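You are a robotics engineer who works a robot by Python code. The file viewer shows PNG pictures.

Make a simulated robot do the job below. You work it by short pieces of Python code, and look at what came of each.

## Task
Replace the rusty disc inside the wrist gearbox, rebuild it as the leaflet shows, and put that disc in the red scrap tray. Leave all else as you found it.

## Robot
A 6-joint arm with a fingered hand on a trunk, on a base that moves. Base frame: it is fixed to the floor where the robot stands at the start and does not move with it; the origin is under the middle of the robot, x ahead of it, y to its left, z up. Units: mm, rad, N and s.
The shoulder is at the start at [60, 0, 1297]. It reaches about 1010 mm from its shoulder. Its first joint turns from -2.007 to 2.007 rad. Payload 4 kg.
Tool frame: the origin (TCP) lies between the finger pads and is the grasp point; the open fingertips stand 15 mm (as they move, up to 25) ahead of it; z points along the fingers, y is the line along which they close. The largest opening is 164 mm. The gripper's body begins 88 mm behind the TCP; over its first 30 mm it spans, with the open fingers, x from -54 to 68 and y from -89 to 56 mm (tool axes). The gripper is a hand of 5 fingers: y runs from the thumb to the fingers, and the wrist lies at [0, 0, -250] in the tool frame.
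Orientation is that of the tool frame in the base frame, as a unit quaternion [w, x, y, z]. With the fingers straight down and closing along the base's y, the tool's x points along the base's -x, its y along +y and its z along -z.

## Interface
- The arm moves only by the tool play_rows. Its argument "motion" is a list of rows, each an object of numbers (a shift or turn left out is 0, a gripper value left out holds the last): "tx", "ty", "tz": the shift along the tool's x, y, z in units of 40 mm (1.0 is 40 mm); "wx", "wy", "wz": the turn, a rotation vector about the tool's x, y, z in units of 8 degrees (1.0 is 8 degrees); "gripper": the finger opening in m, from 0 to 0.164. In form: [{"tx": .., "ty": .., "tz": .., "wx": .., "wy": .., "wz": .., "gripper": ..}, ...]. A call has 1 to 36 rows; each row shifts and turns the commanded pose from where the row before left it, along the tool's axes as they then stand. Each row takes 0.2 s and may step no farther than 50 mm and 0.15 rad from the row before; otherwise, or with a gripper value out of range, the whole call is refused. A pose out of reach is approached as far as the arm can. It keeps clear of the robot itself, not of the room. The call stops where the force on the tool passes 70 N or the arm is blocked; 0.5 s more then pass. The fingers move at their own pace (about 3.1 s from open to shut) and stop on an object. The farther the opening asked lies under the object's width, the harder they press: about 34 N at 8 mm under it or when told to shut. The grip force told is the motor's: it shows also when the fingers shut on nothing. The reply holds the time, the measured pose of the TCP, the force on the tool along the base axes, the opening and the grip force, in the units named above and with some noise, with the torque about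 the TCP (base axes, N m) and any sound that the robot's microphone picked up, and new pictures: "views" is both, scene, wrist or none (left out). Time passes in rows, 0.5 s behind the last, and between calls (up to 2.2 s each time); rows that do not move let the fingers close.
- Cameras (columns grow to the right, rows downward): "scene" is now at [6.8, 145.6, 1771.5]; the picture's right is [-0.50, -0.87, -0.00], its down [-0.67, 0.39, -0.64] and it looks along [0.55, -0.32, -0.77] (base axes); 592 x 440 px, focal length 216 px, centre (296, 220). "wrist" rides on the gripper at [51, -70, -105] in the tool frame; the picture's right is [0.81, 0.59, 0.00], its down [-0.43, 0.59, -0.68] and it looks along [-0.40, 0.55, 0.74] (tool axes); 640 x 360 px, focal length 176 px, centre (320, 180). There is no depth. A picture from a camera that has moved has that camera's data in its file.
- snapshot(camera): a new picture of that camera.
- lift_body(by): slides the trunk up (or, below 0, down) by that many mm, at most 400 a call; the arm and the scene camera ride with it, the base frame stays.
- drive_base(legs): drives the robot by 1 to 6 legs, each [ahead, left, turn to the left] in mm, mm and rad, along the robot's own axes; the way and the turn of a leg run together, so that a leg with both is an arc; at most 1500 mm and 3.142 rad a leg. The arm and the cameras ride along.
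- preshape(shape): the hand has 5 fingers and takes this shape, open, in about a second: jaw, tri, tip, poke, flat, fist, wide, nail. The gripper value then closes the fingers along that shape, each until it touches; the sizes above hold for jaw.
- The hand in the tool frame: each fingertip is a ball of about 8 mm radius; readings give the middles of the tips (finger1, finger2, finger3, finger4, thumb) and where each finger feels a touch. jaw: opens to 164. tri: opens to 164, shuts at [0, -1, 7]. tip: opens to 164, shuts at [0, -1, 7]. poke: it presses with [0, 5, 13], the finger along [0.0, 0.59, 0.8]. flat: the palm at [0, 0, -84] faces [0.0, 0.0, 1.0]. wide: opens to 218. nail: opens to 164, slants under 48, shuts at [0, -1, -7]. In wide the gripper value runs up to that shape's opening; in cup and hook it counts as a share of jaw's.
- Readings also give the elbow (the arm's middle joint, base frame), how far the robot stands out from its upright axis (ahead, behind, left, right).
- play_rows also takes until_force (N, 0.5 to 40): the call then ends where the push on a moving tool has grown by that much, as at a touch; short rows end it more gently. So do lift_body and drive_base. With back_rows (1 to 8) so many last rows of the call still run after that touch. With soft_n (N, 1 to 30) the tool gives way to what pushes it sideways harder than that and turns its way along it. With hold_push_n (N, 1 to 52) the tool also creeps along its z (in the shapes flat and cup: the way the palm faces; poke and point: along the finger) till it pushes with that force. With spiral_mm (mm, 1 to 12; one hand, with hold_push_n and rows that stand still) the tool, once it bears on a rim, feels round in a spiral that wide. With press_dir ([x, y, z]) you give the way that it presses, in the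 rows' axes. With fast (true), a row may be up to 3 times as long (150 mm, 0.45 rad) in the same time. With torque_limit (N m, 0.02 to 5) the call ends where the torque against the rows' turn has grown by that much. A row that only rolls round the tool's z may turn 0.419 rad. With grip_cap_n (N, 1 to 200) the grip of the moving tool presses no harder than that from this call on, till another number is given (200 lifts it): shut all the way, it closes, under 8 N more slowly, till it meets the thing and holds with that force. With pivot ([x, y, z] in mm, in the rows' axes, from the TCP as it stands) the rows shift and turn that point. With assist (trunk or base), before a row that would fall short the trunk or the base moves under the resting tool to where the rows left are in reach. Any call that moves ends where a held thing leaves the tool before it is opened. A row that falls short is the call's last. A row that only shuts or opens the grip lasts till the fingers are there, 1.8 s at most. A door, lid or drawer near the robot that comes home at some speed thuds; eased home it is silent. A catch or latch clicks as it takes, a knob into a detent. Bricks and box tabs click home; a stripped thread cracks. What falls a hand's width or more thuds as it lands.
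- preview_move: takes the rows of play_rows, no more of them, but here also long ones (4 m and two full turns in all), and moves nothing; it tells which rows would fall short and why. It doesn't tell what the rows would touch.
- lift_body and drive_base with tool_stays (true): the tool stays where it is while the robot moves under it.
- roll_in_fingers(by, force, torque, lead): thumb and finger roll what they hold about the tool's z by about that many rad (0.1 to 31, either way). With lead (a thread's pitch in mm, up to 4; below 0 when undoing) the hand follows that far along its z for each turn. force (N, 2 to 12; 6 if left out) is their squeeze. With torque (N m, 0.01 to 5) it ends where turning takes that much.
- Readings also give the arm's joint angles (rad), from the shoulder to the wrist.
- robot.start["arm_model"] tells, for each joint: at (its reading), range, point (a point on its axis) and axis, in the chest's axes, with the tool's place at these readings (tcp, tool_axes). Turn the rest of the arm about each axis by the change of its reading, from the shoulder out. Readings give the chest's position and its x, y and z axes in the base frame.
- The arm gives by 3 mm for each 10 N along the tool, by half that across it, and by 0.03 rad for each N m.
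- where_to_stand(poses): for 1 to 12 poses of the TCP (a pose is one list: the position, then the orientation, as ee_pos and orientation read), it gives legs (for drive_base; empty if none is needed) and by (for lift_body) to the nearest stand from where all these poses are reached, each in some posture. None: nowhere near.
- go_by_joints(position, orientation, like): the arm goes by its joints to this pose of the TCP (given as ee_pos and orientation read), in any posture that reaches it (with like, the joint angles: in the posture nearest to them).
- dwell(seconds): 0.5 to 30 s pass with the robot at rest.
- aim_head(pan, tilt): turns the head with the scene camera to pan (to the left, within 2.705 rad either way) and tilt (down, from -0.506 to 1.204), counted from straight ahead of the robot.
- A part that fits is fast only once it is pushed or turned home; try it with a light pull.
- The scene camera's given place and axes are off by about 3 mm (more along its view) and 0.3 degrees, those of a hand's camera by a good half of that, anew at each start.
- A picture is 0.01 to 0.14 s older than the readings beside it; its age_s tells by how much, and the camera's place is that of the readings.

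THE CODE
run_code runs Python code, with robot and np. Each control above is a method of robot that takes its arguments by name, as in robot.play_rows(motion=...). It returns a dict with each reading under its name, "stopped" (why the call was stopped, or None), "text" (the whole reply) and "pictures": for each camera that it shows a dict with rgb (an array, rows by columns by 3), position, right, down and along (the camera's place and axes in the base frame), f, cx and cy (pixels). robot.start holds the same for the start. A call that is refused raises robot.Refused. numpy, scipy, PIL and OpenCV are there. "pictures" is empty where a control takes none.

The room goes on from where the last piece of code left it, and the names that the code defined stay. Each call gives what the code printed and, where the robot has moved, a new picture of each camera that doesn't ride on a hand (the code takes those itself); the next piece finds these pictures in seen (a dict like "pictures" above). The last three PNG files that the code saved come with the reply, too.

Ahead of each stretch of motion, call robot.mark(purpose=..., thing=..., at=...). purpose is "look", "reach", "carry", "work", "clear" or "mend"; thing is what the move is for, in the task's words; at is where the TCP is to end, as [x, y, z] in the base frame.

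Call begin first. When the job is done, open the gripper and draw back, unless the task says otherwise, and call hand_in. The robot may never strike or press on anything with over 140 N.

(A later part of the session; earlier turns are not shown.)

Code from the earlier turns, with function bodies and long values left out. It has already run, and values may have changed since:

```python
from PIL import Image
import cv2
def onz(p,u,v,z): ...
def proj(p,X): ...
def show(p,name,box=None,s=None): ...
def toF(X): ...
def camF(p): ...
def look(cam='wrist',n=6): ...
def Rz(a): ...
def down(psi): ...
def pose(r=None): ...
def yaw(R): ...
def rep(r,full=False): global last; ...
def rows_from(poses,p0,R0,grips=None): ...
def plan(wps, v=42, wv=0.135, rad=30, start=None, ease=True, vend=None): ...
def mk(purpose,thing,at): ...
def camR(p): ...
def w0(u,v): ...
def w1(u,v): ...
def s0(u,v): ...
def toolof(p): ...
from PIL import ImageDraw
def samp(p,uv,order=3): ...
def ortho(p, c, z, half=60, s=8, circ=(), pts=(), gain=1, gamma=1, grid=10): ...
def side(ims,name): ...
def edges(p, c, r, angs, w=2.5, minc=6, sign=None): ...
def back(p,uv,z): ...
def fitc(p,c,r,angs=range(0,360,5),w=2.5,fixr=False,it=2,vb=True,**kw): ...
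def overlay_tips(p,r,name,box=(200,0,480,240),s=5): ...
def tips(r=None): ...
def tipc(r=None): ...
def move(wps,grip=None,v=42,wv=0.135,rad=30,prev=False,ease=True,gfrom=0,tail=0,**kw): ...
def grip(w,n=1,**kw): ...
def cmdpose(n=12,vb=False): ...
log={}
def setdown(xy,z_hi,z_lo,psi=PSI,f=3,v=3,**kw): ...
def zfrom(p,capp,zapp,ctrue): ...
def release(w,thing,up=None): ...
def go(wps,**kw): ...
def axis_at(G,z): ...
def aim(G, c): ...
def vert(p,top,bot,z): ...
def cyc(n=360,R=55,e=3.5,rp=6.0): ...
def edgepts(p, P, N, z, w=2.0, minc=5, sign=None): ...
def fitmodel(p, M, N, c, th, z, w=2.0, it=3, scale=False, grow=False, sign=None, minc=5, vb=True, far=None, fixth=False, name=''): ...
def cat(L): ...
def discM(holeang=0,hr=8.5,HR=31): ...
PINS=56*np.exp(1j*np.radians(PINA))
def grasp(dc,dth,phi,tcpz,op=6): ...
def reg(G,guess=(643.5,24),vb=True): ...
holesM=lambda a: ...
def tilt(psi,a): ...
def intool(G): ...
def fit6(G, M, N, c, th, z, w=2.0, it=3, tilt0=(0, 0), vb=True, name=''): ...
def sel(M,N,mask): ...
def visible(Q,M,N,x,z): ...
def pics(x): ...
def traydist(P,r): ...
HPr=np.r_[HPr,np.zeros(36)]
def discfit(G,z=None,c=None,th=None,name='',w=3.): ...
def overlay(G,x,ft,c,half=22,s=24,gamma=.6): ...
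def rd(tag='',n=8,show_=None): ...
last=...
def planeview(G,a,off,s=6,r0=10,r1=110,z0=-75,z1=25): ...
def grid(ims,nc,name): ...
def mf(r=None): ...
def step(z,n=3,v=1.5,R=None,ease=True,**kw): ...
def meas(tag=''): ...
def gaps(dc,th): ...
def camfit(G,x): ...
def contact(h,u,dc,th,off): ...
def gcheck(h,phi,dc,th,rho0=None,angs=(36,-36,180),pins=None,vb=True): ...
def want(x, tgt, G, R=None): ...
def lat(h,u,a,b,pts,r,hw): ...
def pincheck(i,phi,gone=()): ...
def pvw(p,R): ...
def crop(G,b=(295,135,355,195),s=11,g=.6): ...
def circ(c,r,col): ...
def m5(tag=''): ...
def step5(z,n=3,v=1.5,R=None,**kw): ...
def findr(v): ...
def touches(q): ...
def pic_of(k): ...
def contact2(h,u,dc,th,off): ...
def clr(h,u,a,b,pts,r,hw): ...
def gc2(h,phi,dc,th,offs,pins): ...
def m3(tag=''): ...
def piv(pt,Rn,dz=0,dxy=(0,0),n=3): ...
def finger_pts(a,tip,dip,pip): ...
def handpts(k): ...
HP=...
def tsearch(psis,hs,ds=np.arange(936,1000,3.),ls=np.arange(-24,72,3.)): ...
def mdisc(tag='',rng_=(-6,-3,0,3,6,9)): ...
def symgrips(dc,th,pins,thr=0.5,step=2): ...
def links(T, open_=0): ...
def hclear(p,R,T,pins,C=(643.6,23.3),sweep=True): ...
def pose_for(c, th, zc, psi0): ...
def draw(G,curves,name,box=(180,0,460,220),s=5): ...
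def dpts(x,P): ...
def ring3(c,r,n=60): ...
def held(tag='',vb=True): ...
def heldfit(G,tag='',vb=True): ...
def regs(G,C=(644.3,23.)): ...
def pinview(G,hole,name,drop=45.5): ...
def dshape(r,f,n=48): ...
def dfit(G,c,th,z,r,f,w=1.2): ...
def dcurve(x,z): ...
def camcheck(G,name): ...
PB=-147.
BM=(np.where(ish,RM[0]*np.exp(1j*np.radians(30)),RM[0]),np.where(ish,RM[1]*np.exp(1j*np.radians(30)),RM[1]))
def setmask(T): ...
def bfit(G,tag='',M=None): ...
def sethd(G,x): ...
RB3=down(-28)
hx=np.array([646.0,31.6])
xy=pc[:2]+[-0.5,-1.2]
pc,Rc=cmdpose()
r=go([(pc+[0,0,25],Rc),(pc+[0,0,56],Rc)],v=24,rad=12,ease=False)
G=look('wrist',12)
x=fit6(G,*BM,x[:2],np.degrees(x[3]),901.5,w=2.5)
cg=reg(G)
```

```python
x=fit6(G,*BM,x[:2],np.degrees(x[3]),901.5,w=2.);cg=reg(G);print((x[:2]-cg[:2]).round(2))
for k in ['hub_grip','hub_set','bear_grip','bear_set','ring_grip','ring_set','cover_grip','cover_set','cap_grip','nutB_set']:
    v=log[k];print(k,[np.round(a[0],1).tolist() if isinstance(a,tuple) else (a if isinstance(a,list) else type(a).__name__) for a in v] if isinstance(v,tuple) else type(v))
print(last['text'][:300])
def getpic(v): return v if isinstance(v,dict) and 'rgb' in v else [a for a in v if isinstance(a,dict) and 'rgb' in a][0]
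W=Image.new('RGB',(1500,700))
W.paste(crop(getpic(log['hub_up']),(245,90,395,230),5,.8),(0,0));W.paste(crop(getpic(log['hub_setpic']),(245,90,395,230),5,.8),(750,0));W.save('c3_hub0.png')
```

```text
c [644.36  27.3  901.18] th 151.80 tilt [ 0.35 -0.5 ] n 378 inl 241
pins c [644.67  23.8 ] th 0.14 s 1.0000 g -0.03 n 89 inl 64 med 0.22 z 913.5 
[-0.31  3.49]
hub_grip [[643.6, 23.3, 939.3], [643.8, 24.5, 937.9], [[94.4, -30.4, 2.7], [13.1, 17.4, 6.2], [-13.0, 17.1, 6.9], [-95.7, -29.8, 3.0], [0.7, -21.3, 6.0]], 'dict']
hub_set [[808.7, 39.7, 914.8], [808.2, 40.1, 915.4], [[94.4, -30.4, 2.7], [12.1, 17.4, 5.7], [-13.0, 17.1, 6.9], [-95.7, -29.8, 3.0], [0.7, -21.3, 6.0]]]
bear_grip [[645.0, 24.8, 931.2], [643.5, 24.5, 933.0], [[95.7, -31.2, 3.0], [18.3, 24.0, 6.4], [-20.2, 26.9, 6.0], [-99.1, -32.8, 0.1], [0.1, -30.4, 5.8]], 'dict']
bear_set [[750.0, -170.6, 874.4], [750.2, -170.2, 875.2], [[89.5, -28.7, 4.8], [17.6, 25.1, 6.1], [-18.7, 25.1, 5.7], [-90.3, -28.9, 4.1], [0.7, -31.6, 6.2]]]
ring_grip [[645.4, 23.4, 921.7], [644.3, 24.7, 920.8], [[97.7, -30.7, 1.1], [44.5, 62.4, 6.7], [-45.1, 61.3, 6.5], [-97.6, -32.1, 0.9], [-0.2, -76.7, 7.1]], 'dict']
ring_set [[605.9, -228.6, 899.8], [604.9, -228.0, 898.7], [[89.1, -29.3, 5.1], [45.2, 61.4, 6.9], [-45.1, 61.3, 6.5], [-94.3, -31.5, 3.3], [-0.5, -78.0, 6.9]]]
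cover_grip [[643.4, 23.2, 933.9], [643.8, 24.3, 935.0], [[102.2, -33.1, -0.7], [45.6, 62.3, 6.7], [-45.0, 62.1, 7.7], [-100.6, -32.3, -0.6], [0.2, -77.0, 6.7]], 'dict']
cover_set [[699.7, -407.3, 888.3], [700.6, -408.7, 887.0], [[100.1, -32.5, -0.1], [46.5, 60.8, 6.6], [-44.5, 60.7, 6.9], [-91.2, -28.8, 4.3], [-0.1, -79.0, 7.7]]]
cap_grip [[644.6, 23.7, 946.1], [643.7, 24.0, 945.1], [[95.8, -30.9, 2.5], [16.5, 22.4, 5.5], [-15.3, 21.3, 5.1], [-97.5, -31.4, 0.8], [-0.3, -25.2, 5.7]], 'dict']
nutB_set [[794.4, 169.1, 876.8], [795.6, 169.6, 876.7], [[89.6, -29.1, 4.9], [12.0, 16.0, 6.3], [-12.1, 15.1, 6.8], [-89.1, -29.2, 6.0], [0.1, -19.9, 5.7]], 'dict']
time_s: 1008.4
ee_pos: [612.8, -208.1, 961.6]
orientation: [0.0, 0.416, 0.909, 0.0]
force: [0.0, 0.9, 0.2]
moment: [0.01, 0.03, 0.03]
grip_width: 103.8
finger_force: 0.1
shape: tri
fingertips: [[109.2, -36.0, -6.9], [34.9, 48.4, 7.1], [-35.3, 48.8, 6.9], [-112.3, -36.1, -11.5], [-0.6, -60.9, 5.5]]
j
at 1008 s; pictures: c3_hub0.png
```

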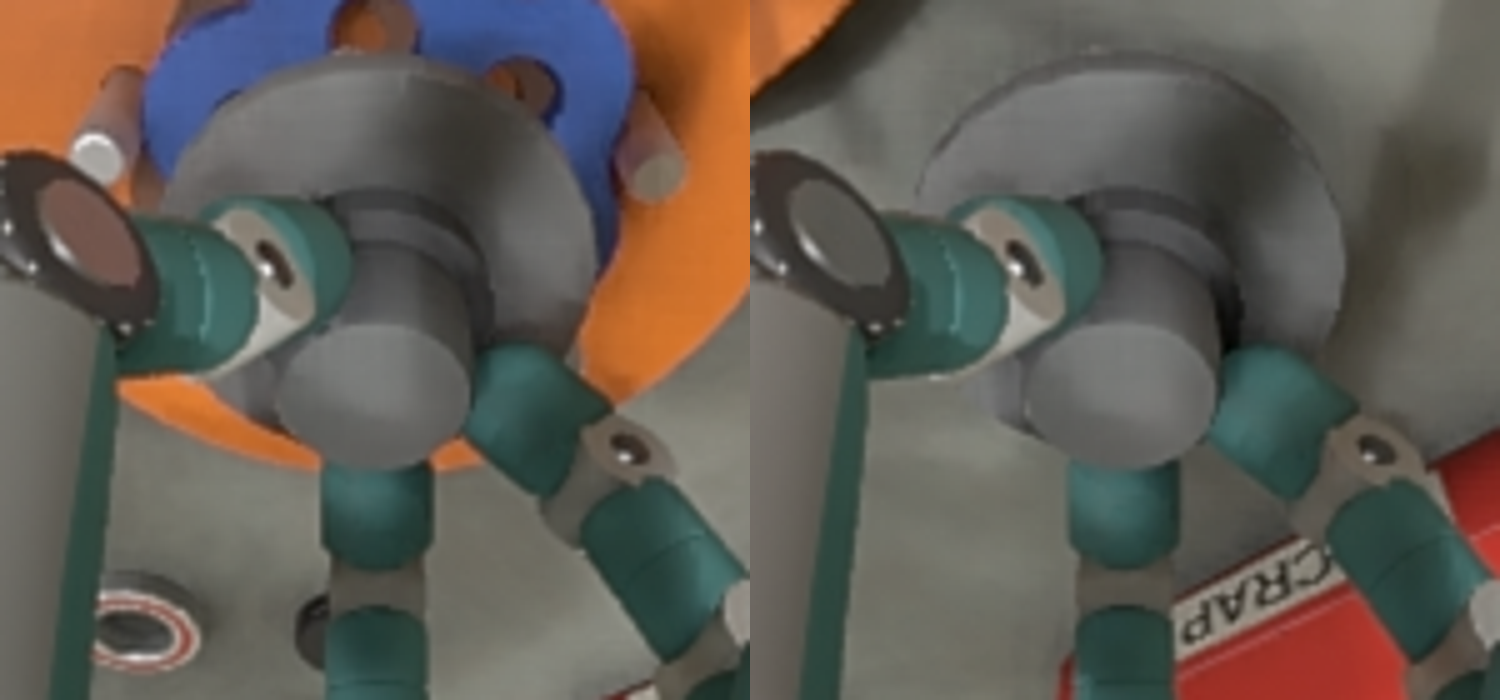

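```python
def vertview(G,c,z0,z1,half=55,s=9):
    # upright plane through the near pins, facing the camera
    u=np.array(c[:2])-G['position'][:2];u/=np.linalg.norm(u);sd=np.array([u[1],-u[0]])
    a=(np.arange(2*half*s)+.5)/s-half;z=z1-(np.arange((z1-z0)*s)+.5)/s
    A,Z=np.meshgrid(a,z);P=np.array(c[:2])-u*26+A[...,None]*sd
    uv=proj(G,np.concatenate([P,Z[...,None]],-1))
    img=cv2.remap(G['rgb'],(uv[...,0]-.5).astype(np.float32),(uv[...,1]-.5).astype(np.float32),cv2.INTER_CUBIC)
    return Image.fromarray(np.clip(255*(img/255.)**.6,0,255).astype(np.uint8))
def hubov(G,c,th,s=12,half=32):
    uv=proj(G,[c[0],c[1],885]);b=(int(uv[0]-half),int(uv[1]-half),int(uv[0]+half),int(uv[1]+half))
    im=crop(G,b,s,.6);dr=ImageDraw.Draw(im)
    def dots(X,col):
        for u,v in proj(G,X): a_,b_=(u-b[0])*s,(v-b[1])*s;dr.ellipse([a_-1,b_-1,a_+1,b_+1],fill=col)
    for k in range(6):
        q=c[0]+1j*c[1]+30.7*np.exp(1j*np.radians(th+60*k));dots(ring3((q.real,q.imag,860.5),4,16),'red')
    dots(ring3((*c,884),41,90),'lime');dots(ring3((*c,890),41,90),'yellow');dots(ring3((*c,918),14.7,40),'cyan')
    return im
W=Image.new('RGB',(768*2,768))
W.paste(hubov(log['blue_over'],(808.4,39.5),30.8),(0,0));W.paste(hubov(log['blue_in'],(808.4,39.5),30.8),(768,0));W.save('c3_hub1.png')
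```

```text
at 1008 s; pictures: c3_hub1.png
```

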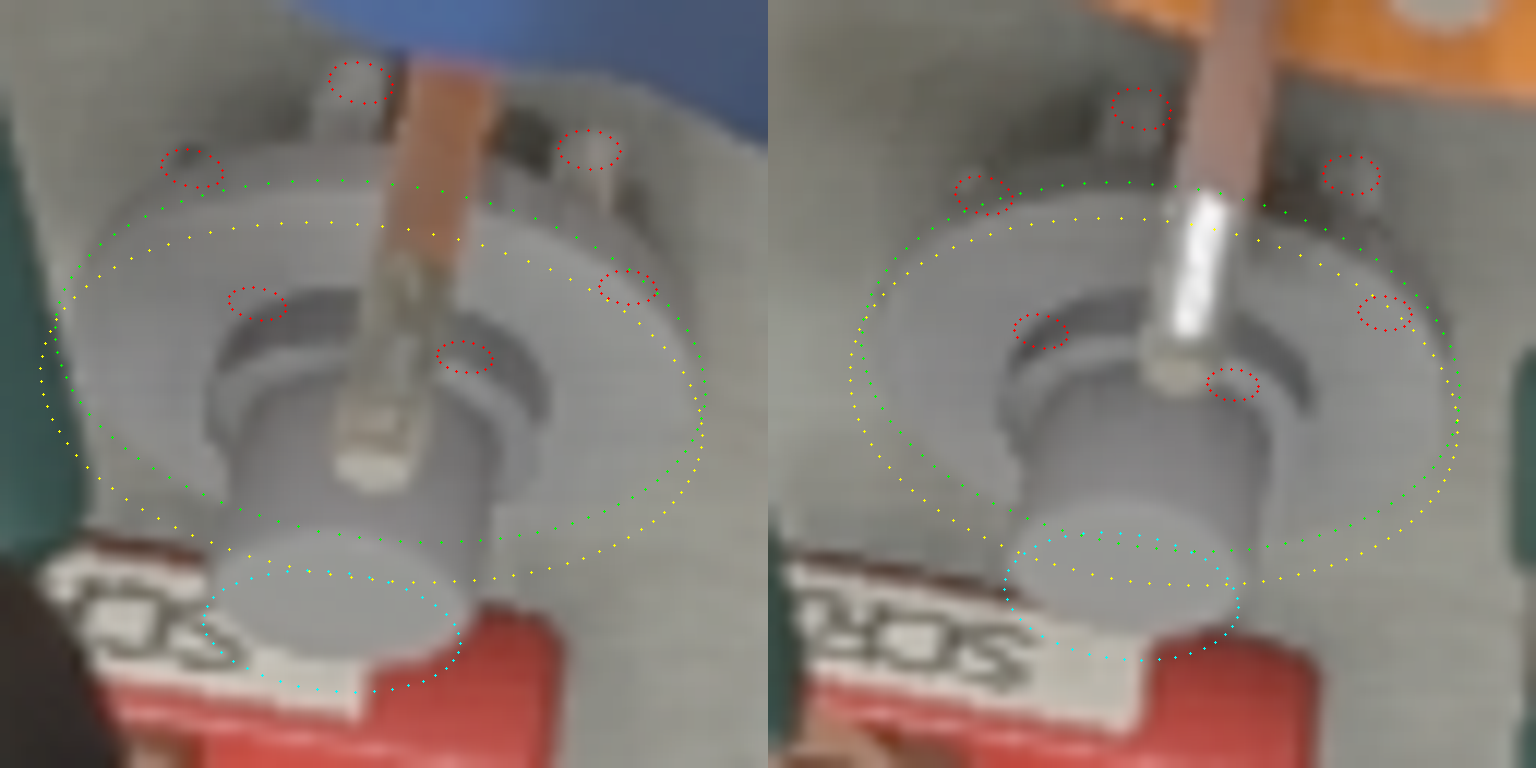

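```python
RH=down(-28)
mk('reach','output hub',(808.6,40.5,915))
r=go([((790,40,964),RH),((808.6,40.8,955),RH),((808.6,40.8,936),RH)],v=30,rad=12,tail=2,grip=48)
print(r['fingertips'])
G=look('wrist',12);log['hub_hover2']=G;p,R=toolof(G)
for z in (914,916,918,920):
    c,rr,_=fitc(G,(*onz(G,*proj(G,[808.3,39.5,917]),z)[:2],z),14.7,w=3,vb=False);print(z,c.round(2),'%.2f'%rr)
for z in (884,887,890):
    c,rr,_=fitc(G,(*onz(G,*proj(G,[808.3,39.5,887]),z)[:2],z),41,w=3,vb=False);print(z,c.round(2),'%.2f'%rr)
print(p)
ortho(G,(808,40),916,half=60,s=7,gamma=.6,pts=[p[:2]]).save('c3_hub2.png')
```

```text
t 1010.4 p [807.9  41.  936.6] yaw -27.8 z [ 0.  0. -1.] F [-0.  -1.3 -0.3] M [0.01 0.01 0.02] w 47.0 gf 0.0 stop None
    mean force: [0.48, 0.07, -0.18]
    joints allow a turn about the tool's z of: [4.014, -1.92]
    stops so far: 2, the hardest at 117 N
[[112.0, -35.9, -9.7], [18.4, 26.4, 7.3], [-19.7, 25.1, 6.5], [-109.1, -35.0, -8.0], [0.5, -31.4, 7.2]]
914 [808.32  40.2  914.  ] 15.41
916 [807.13  39.61 916.  ] 15.16
918 [805.91  39.02 918.  ] 14.92
920 [804.7   38.43 920.  ] 14.68
884 [808.47  39.9  884.  ] 39.57
887 [807.    39.19 887.  ] 38.83
890 [805.53  38.48 890.  ] 38.07
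[808.22049862  41.09985721 935.8600464 ]
at 1010 s; pictures: scene, c3_hub2.png
```

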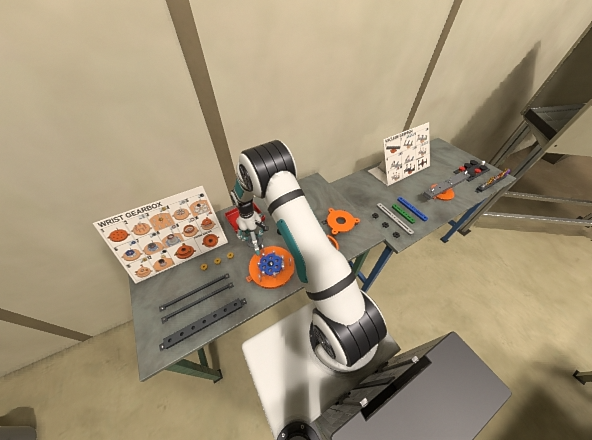

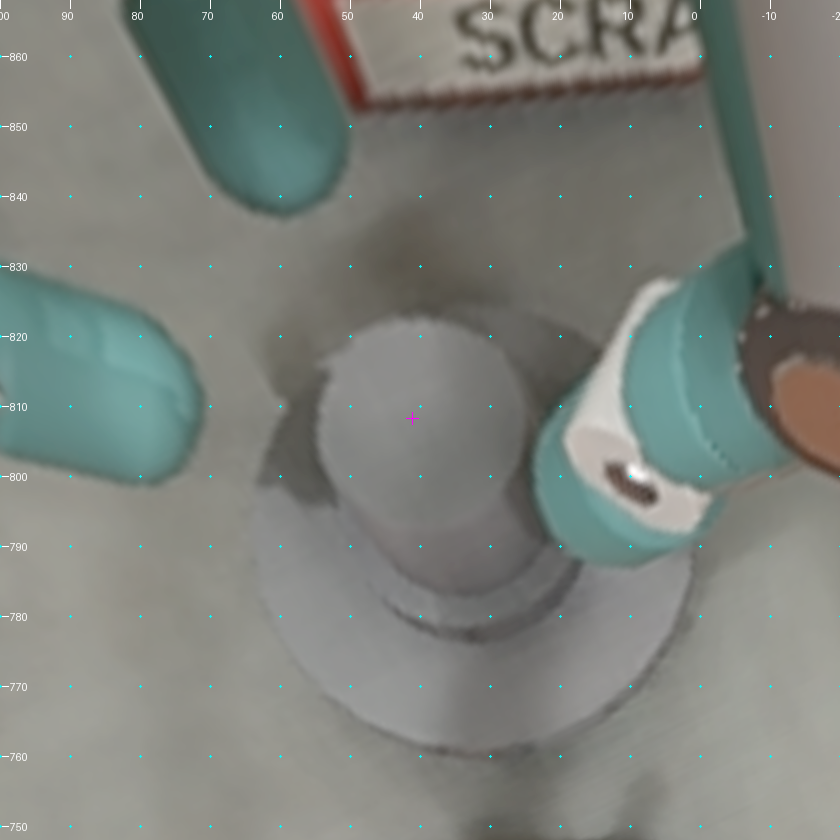

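```python
xy=aim(G,(807.8,39.8))
r=move([((*xy,913.5),RH)],v=10)
r=grip(10,3,grip_cap_n=25);print(r['fingertips'],touches(r))
if not r['stopped'] and 22<r['grip_width']<34:
    mk('carry','output hub',(644.5,24.3,938));RH2=down(-27.7)
    r=move([((*xy,940),RH),((795,38,1004),RH),((660,26,1004),RH2),((644.6,24.2,990),RH2),((644.6,24.2,966),RH2)],v=28,rad=22,tail=1)
    print(r['fingertips'],touches(r))
    G=look('wrist',12);log['hub_over']=G;p,R=toolof(G);cg=reg(G);print(p)
    show(G,'c3_hub3.png',box=(220,50,420,230),s=6)
```

```text
off [-0.42 -1.3 ] aim [808.16  38.42] camz-cmdz -0.2
t 1011.5 p [809.3  39.6 914. ] yaw -27.8 z [-0.002  0.    -1.   ] F [-0.8 -0.3  0.4] M [ 0.05 -0.01  0.03] w 48.5 gf 0.0 stop None
    joints allow a turn about the tool's z of: [4.014, -1.92]
    stops so far: 2, the hardest at 117 N
t 1014.2 p [809.6  39.8 914.3] yaw -27.8 z [ 0.  0. -1.] F [ 0.2 -0.3 -1.5] M [ 0.   -0.01  0.01] w 28.1 gf 18.1 stop None
    mean force: [0.21, 0.05, 0.09]
    touch: [-, [8.9, 12.6, 6.4], [-9.5, 13.6, 6.3], -, [1.5, -16.1, 5.8]]
    joints allow a turn about the tool's z of: [4.014, -1.92]
    stops so far: 2, the hardest at 117 N
  tips centre [810.28  39.8 ] dia 27.3 z [908.6 908.4 908.5]
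[[89.7, -29.4, 5.1], [12.8, 17.4, 5.7], [-13.6, 17.7, 5.9], [-96.2, -29.8, 2.2], [-0.1, -21.3, 5.8]] [None, [8.9, 12.6, 6.4], [-9.5, 13.6, 6.3], None, [1.5, -16.1, 5.8]]
t 1017.6 p [644.5  24.3 966.8] yaw -27.8 z [ 0.  0. -1.] F [ 0.   0.4 -6.5] M [-0.01 -0.03  0.02] w 28.6 gf 25.2 stop None
    touch: [-, [9.5, 14.1, 6.1], [-7.5, 13.3, 5.8], -, [1.5, -16.5, 6.0]]
    joints allow a turn about the tool's z of: [4.014, -1.92]
    stops so far: 2, the hardest at 117 N
[[88.8, -28.4, 4.8], [12.8, 17.4, 5.7], [-12.6, 17.2, 5.6], [-96.2, -29.8, 2.2], [-0.7, -20.4, 5.6]] [None, [9.5, 14.1, 6.1], [-7.5, 13.3, 5.8], None, [1.5, -16.5, 6.0]]
pins c [643.9   22.52] th 0.37 s 1.0000 g -0.38 n 76 inl 51 med 0.24 z 913.5 
[644.87947379  24.29123408 964.80175238]
at 1018 s; pictures: scene, c3_hub3.png
```

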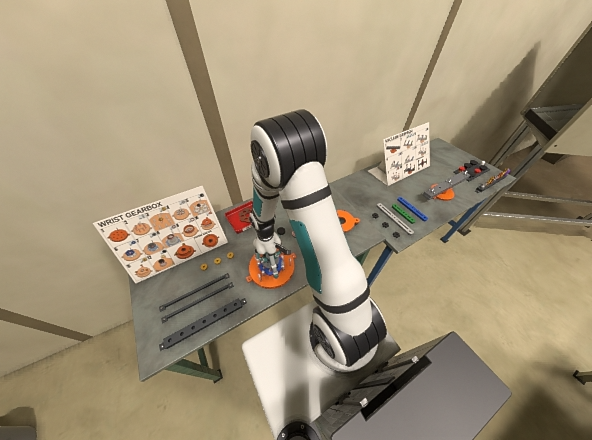

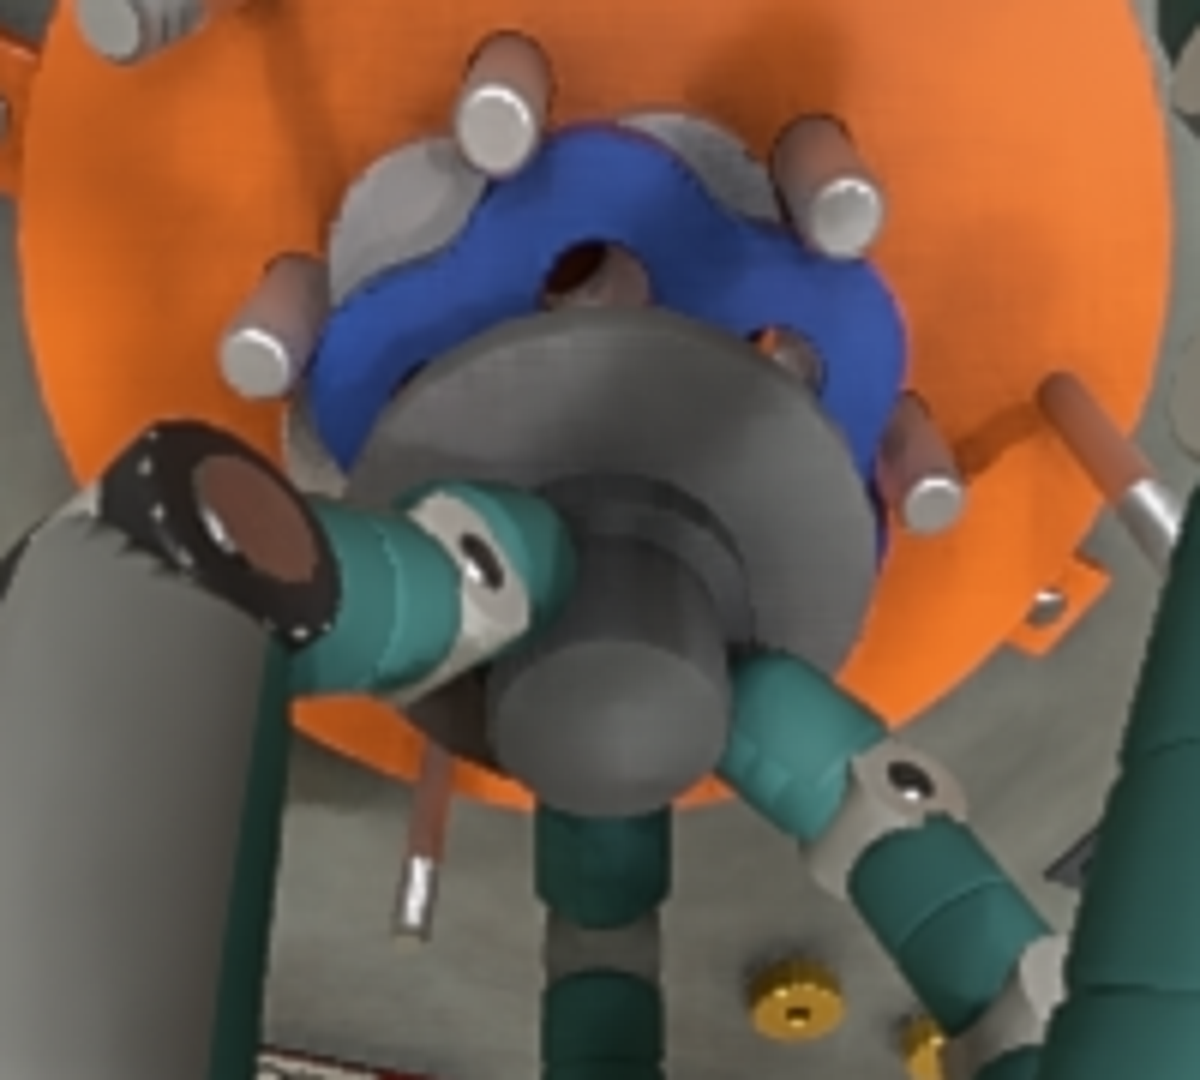

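```python
def hubfit(G):
    p,R=toolof(G);out=[]
    for dz,r0,ang in((2,15.2,range(0,360,6)),(-28,39.2,range(100,235,3))):
        c,rr,_=fitc(G,(p[0],p[1],p[2]+dz),r0,angs=ang,w=3,vb=False);c2,_,_=fitc(G,c,r0,angs=ang,w=1.5,vb=False,fixr=True)
        print(' dz',dz,c.round(2),'r %.2f'%rr,'fixed r',c2.round(2),'rel tool',(c2[:2]-p[:2]).round(2));out.append(c2)
    return out
Gh=log['hub_hover2']
for z,r0,ang in((915.5,15.2,range(0,360,6)),(885.5,39.2,range(100,235,3))):
    c,rr,_=fitc(Gh,(807.6,39.7,z),r0,angs=ang,w=3);c,_,_=fitc(Gh,c,r0,angs=ang,w=1.5,fixr=True)
o=hubfit(G);print('gearbox',cg)
xq=fit6(G,*[a[:240][(np.degrees(np.angle(BM[0][:240]))+31.8)%360>120] for a in BM],(cg[0]-.3,cg[1]+3.6),31.8,901.5,w=1.5)
cb,rb,E=fitc(G,(644,23.2,882.),101.3,angs=list(range(130,170,3))+list(range(250,300,3))+list(range(20,60,3)),w=3)
draw(G,[(ring3(o[0],15.2),'red'),(ring3(o[1],39.2,120),'red')]+[(ring3((cg[0]+q.real,cg[1]+q.imag,913.5),5,24),'lime') for q in PINS],'c3_hub4.png',box=(220,50,420,230),s=6)
```

```text
circle [807.38  39.72 915.5 ] r 15.24 n 59 med res 0.26 inl 41
circle [807.4   39.74 915.5 ] r 15.20 n 59 med res 0.25 inl 42
circle [807.28  39.52 885.5 ] r 38.83 n 44 med res 0.11 inl 42
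circle [807.74  39.47 885.5 ] r 39.20 n 45 med res 0.13 inl 42
 dz 2 [645.56  25.92 966.8 ] r 14.96 fixed r [645.67  25.95 966.8 ] rel tool [0.79 1.66]
 dz -28 [643.4   23.57 936.8 ] r 40.37 fixed r [642.03  23.61 936.8 ] rel tool [-2.85 -0.69]
gearbox [643.90034787  22.51943469]
 c [643.76  26.78 899.7 ] th 32.55 tilt [ 2.54 -2.06] n 111 inl 60
circle [643.91  22.74 882.  ] r 100.91 n 43 med res 0.23 inl 37
at 1018 s; pictures: c3_hub4.png
```

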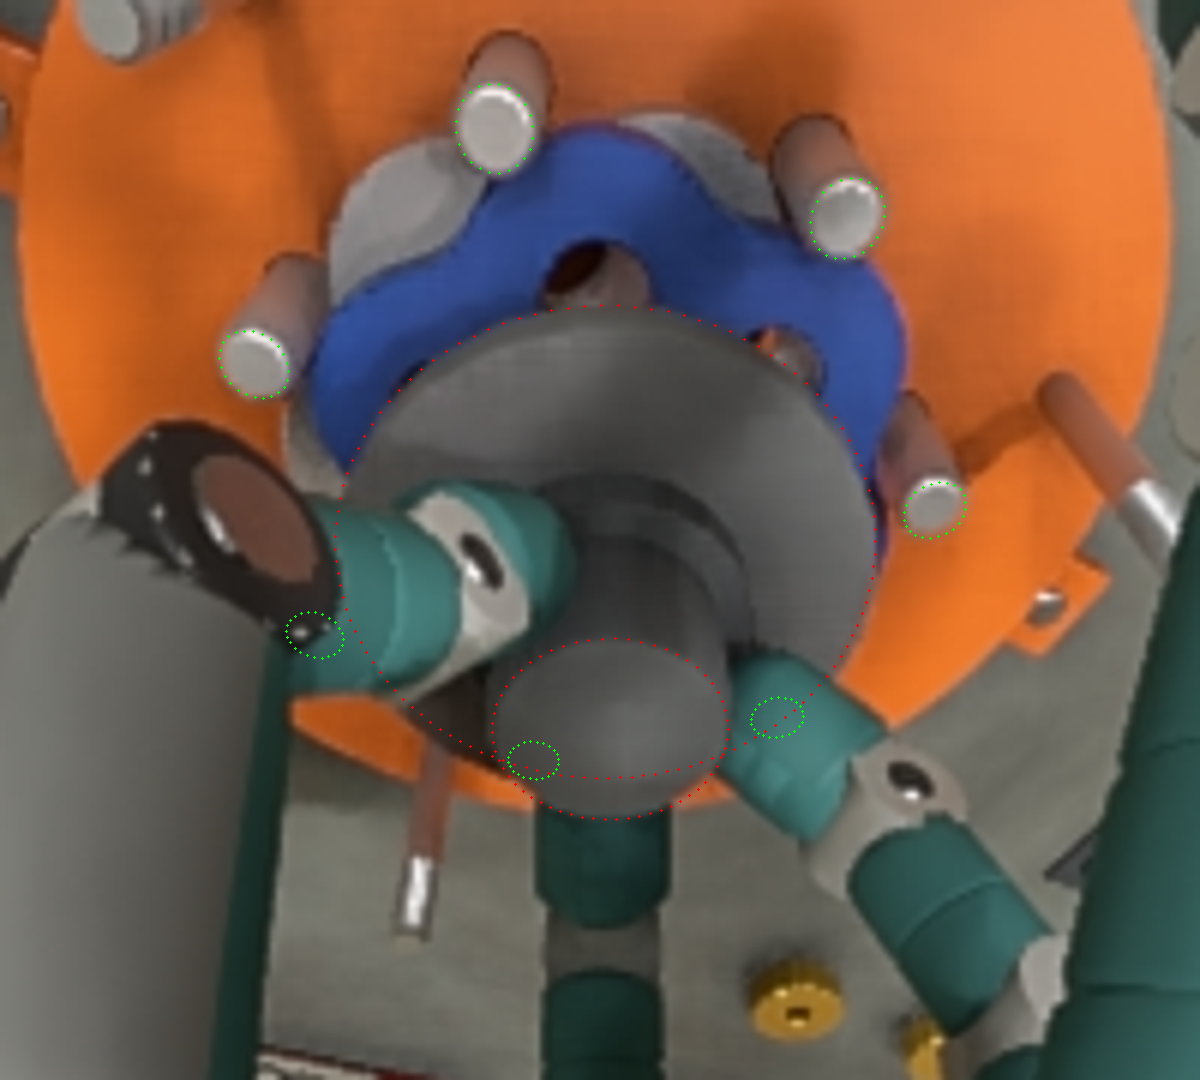

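```python
pc,Rc=cmdpose(vb=True);xy=pc[:2]+[-0.7,-2.2]
r=move([((*xy,961),RH2),((*xy,933),RH2)],v=3,ease=False,until_force=4,rad=1)
print(r['fingertips'],touches(r));cmdpose(vb=True)
G=look('wrist',12);p,R=toolof(G);cg=reg(G);print(p);o=hubfit(G)
show(G,'c3_hub5.png',box=(220,50,420,230),s=6)
```

```text
cmd [644.39  24.67 965.92] yaw -27.7 [ 1.6e-03 -9.0e-04 -1.0e+00] meas-cmd [ 0.1 -0.4  0.9]
t 1020.8 p [649.6  19.  949.3] yaw -27.8 z [ 0.014 -0.001 -1.   ] F [5.6 5.1 7.1] M [ 0.3   0.34 -0.05] w 28.0 gf 25.0 stop stopped in row 12: the force on the tool changed by as much as was asked; the commanded pose now lies on the row's line, as far along as the tool got
    touch: [-, [11.6, 14.9, 14.4], -, -, -]
    joints allow a turn about the tool's z of: [4.014, -1.92]
    stops so far: 2, the hardest at 117 N
    stopped in row 12: the force on the tool changed by as much as was asked; the commanded pose now lies on the row's line, as far along as the tool got
[[88.8, -28.4, 4.8], [9.4, 18.3, 5.0], [-6.1, 8.0, 1.0], [-96.2, -29.8, 2.2], [0.2, -11.5, 0.2]] [None, [11.6, 14.9, 14.4], None, None, None]
  cmd [650.33  20.48 947.74] yaw -27.8 [ 0.0134  0.0036 -0.9999] meas-cmd [-0.7 -1.4  1.6]
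pins c [643.67  24.34] th 0.19 s 1.0000 g -0.15 n 86 inl 53 med 0.41 z 913.5 
[652.40637678  23.34475121 946.09307574]
 dz 2 [652.24  21.13 948.09] r 14.25 fixed r [653.83  20.44 948.09] rel tool [ 1.42 -2.9 ]
 dz -28 [650.79  23.49 918.09] r 38.28 fixed r [651.29  24.38 918.09] rel tool [-1.12  1.03]
at 1023 s; pictures: scene, c3_hub5.png
```

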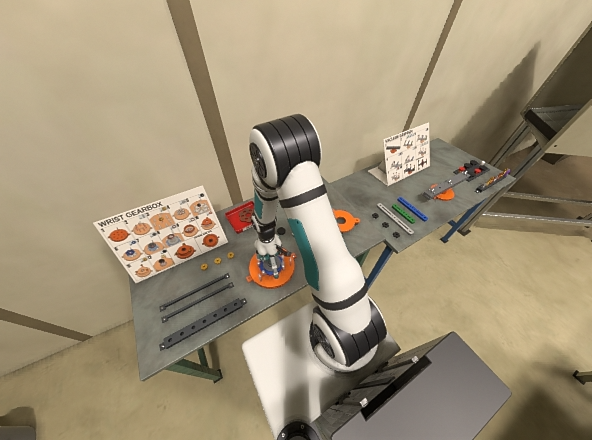

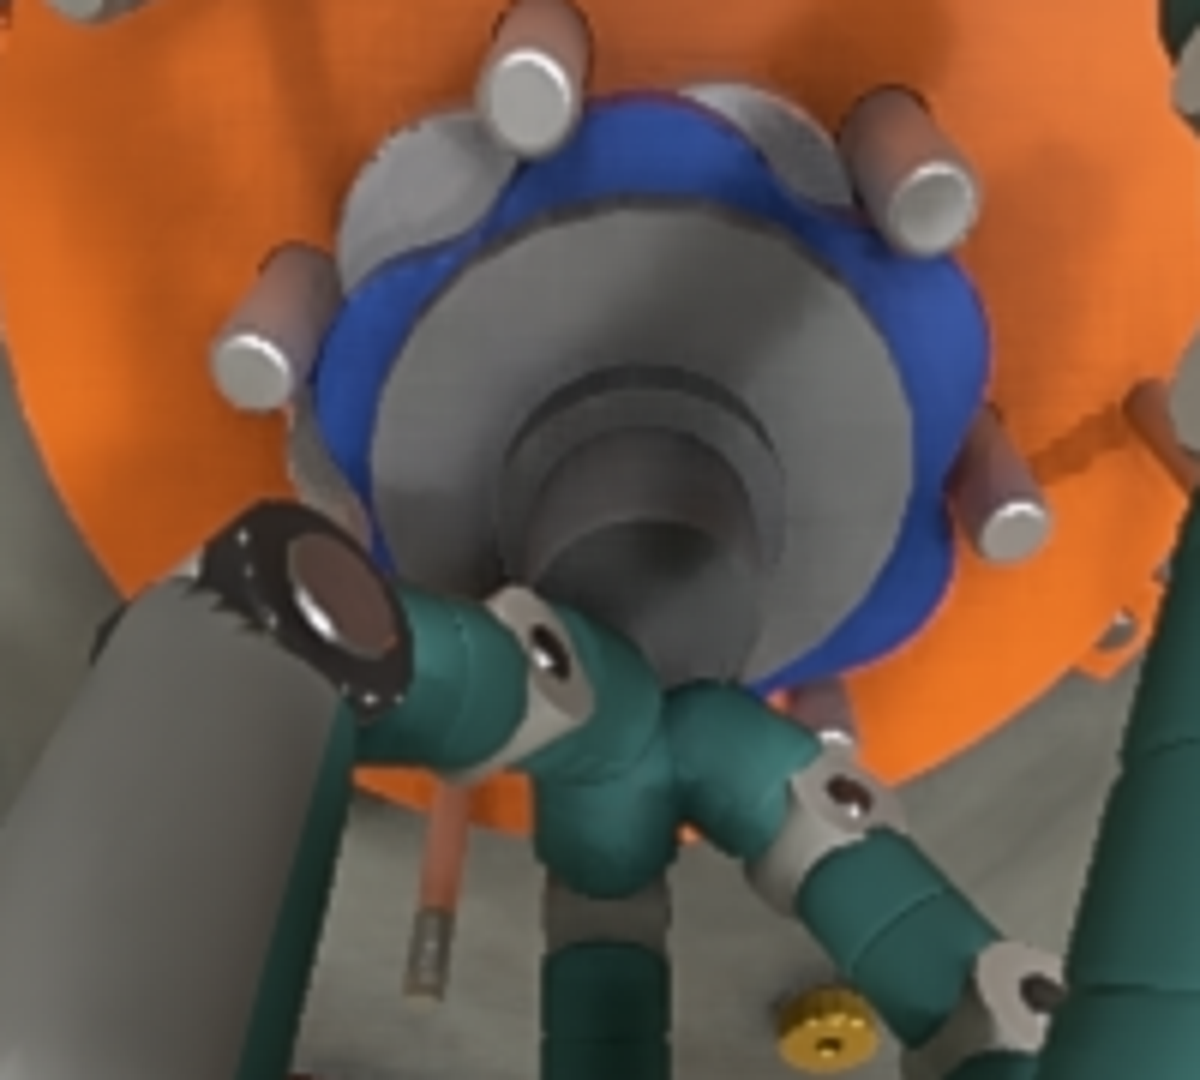

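```python
print(last['text'])
for z in (906,909.5,913,916,919):
    c0=onz(G,220+642/6,50+462/6,z);c,rr,_=fitc(G,c0,39,angs=list(range(70,290,3)),w=3.5,vb=False);print(z,(c[:2]-cg[:2]).round(2),'%.2f'%rr)
Gi=log['inside3'];Gi=getpic(Gi);print(toolof(Gi)[0]);ci=reg(Gi)
for z in (906,909.5,913):
    c,rr,_=fitc(Gi,(ci[0],ci[1],z),39,w=3.5,vb=False);print('orig',z,(c[:2]-ci[:2]).round(2),'%.2f'%rr)
a=ortho(G,cg[:2],909.5,half=65,s=6,circ=[(cg[0],cg[1],39)]);b=ortho(Gi,ci[:2],909.5,half=65,s=6,circ=[(ci[0],ci[1],39)])
W=Image.new('RGB',(1560,780));W.paste(a,(0,0));W.paste(b,(780,0));W.save('c3_hub6.png')
```

```text
time_s: 1020.8
ee_pos: [611.9, -219.0, 949.3]
orientation: [0.007, 0.416, 0.909, 0.0]
force: [7.1, 2.7, 7.1]
moment: [0.4, 0.21, -0.05]
grip_width: 28.0
finger_force: 25.0
shape: tri
fingertips: [[88.8, -28.4, 4.8], [9.4, 18.3, 5.0], [-6.1, 8.0, 1.0], [-96.2, -29.8, 2.2], [0.2, -11.5, 0.2]]
touch: [-, [11.6, 14.9, 14.4], -, -, -]
joint angles: [-0.024, 0.606, 0.0, 2.178, -0.002, 0.342, -1.061]
elbow: [438.8, -155.4, 1564.8]
joints allow a turn about the tool's z of: [4.014, -1.92]
trunk travel left (down, up): [-825.0, 165.0]
robot x, y, heading: [165.0, -55.0, -0.381]
stands out: [560.0, 344.0, 311.0, 316.0]
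chest position: [167.7, -54.7, 1297.1]
chest axes: [[0.9311, -0.3648, -0.0013], [0.3648, 0.9311, -0.0001], [0.0013, -0.0004, 1.0]]
head pan, tilt: [-0.525, 0.881]
stops so far: 2, the hardest at 117 N
stopped in row 12: the force on the tool changed by as much as was asked; the commanded pose now lies on the row's line, as far along as the tool got
906 [-1.94  0.25] 40.23
909.5 [-11.4   -0.19] 40.20
913 [-8.49 -4.21] 40.35
916 [-9.51 -5.69] 40.95
919 [-17.05  -3.73] 37.42
[645.52153923  22.04300157 960.90583424]
pins c [645.44  22.6 ] th 0.03 s 1.0000 g -0.03 n 79 inl 60 med 0.17 z 913.5 
orig 906 [ 1.08 -1.52] 40.38
orig 909.5 [-0.47 -0.42] 39.52
orig 913 [-2.    0.74] 38.63
at 1023 s; pictures: c3_hub6.png
```

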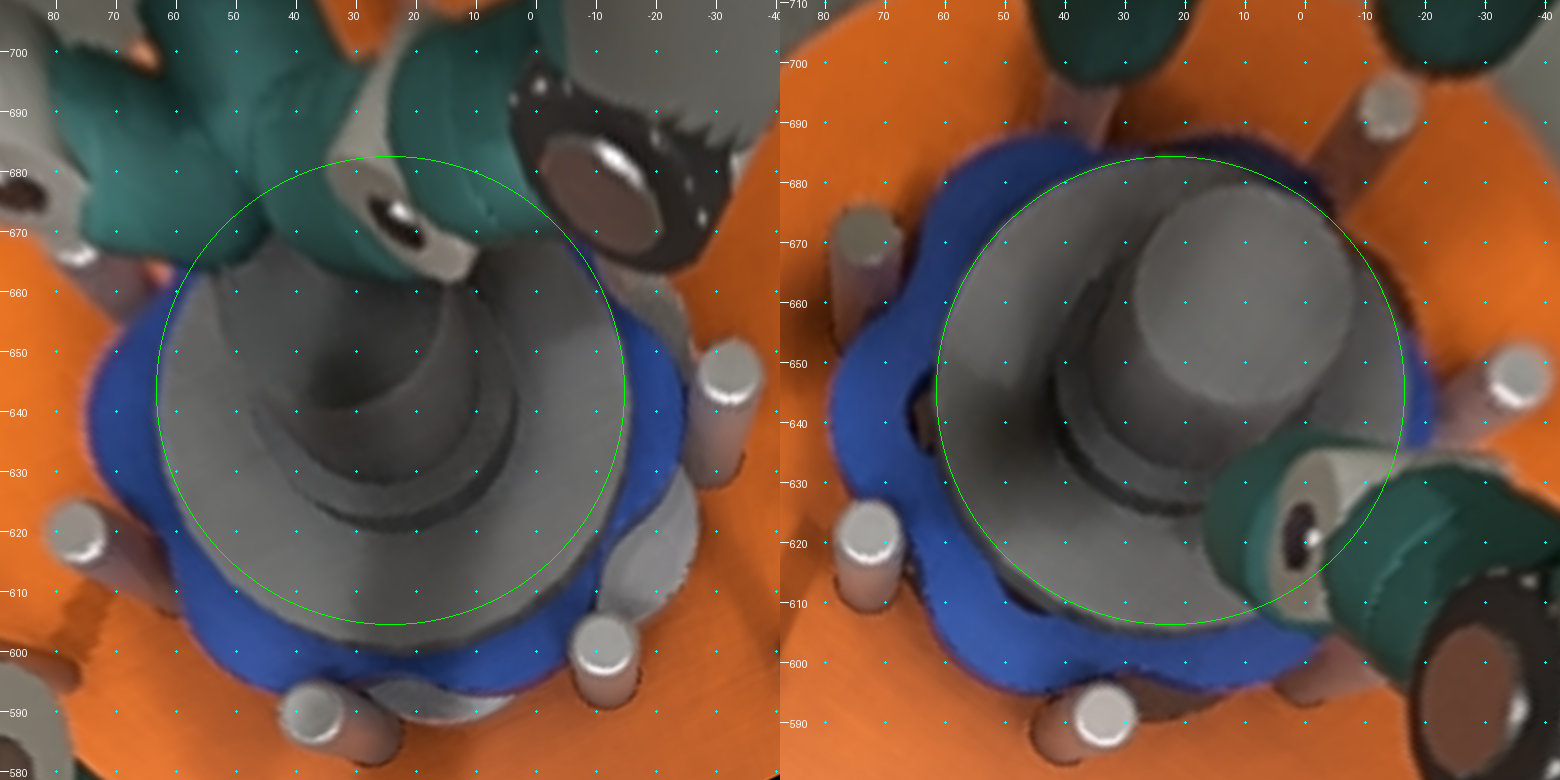

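```python
pc,Rc=cmdpose()
mk('clear','output hub',pc+[0,0,25])
r=go([(pc+[1,0,10],Rc),(pc+[2,-4,24],down(-29))],v=12,ease=False,grip=68,gfrom=1,grip_cap_n=200,tail=3)
print(r['fingertips'],touches(r))
G=look('wrist',12);log['hub_in']=G;cg=reg(G)
def hubpos(G,cg):
    for z in (905,907.5,910):
        c,rr,_=fitc(G,(cg[0]-2,cg[1]-.5,z),39.6,w=3.5,vb=False);print('flange',z,(c[:2]-cg[:2]).round(2),'%.2f'%rr)
    for z in (936,938.5,941):
        c,rr,_=fitc(G,(cg[0]-2,cg[1]-.5,z),15.1,w=3.5,vb=False);print('boss',z,(c[:2]-cg[:2]).round(2),'%.2f'%rr)
hubpos(G,cg);print('orig');hubpos(Gi,ci)
ortho(G,cg[:2],938.5,half=65,s=7,circ=[(cg[0],cg[1],15.1)]).save('c3_hub7.png')
```

```text
t 1028.2 p [651.8  16.6 968.6] yaw -28.7 z [-0.002 -0.004 -1.   ] F [ 0.5 -0.2  0.5] M [ 0.02 -0.03 -0.01] w 69.1 gf 0.2 stop None
    mean force: [-0.23, 0.01, 0.18]
    joints allow a turn about the tool's z of: [4.014, -1.92]
    stops so far: 2, the hardest at 117 N
[[112.5, -36.8, -10.8], [23.4, 33.6, 7.4], [-23.9, 34.1, 7.2], [-108.4, -35.2, -7.0], [0.1, -42.1, 5.7]] [None, None, None, None, None]
pins c [643.51  23.7 ] th 0.35 s 1.0000 g -0.21 n 95 inl 72 med 0.23 z 913.5 
flange 905 [-1.66  0.98] 40.33
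flange 907.5 [-2.68  0.31] 39.74
flange 910 [-3.69 -0.36] 39.14
boss 936 [-1.82  0.9 ] 15.22
boss 938.5 [-3.07  0.09] 14.95
boss 941 [-4.31 -0.72] 14.67
orig
flange 905 [ 1.53 -1.8 ] 40.60
flange 907.5 [ 0.41 -1.05] 40.01
flange 910 [-0.69 -0.25] 39.39
boss 936 [ 1.36 -1.76] 15.20
boss 938.5 [-0.   -0.76] 14.91
boss 941 [-1.37  0.24] 14.62
at 1028 s; pictures: scene, c3_hub7.png
```

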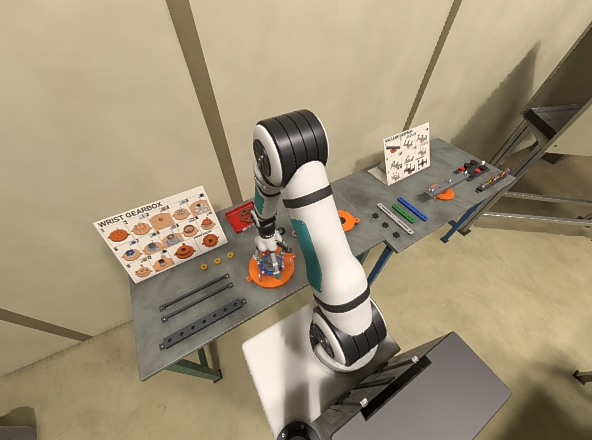

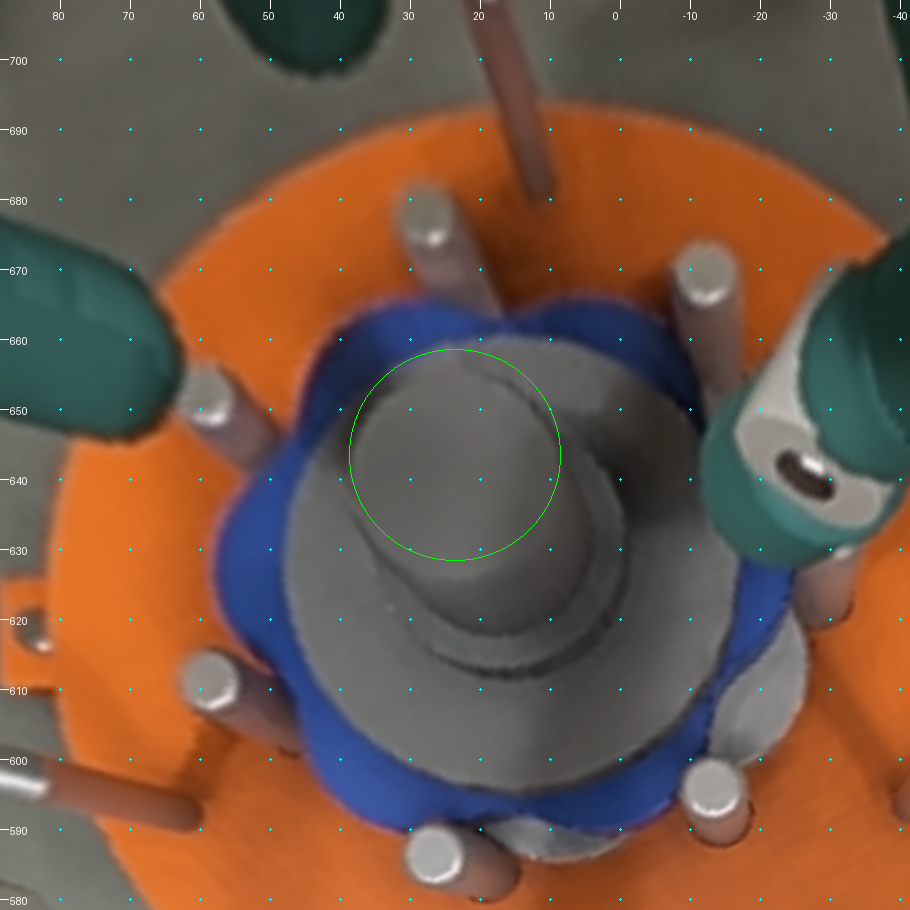

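```python
RBe=down(-35)
mk('reach','bearing',(749.5,-171.5,875))
r=go([((730,-130,968),RBe),((749.5,-171.5,945),RBe),((749.5,-171.5,902),RBe)],v=32,rad=25,tail=1)
G=look('wrist',12);log['bear_hover2']=G;p,R=toolof(G)
for z in (872,874,876):
    c,rr,_=fitc(G,(748.5,-172,z),25.7,w=3.5,vb=False);c2,r2,_=fitc(G,c,15.3,w=2.5,vb=False);print(z,c.round(2),'%.2f'%rr,c2.round(2),'%.2f'%r2)
print(p,tips().round(1))
ortho(G,(748,-172),874,half=60,s=7,gamma=.7,pts=[p[:2]]).save('c3_be1.png')
```

```text
t 1030.7 p [ 750.  -172.   903.2] yaw -34.9 z [-0.    -0.002 -1.   ] F [-0.6 -1.2  0.2] M [-0.   -0.02  0.01] w 69.1 gf 0.0 stop None
    joints allow a turn about the tool's z of: [4.189, -1.571]
    stops so far: 2, the hardest at 117 N
872 [ 750.   -172.23  872.  ] 25.73 [ 749.85 -172.16  872.  ] 16.03
874 [ 748.8  -172.66  874.  ] 25.35 [ 748.65 -172.6   874.  ] 15.79
876 [ 747.6 -173.1  876. ] 24.97 [ 747.45 -173.04  876.  ] 15.56
[ 749.89488558 -173.66672537  902.0347721 ] [[ 636.3 -137.5  914. ]
 [ 750.  -131.1  895.7]
 [ 789.1 -157.8  896. ]
 [ 818.7 -263.   910.4]
 [ 725.8 -206.5  897.6]]
at 1031 s; pictures: scene, c3_be1.png
```

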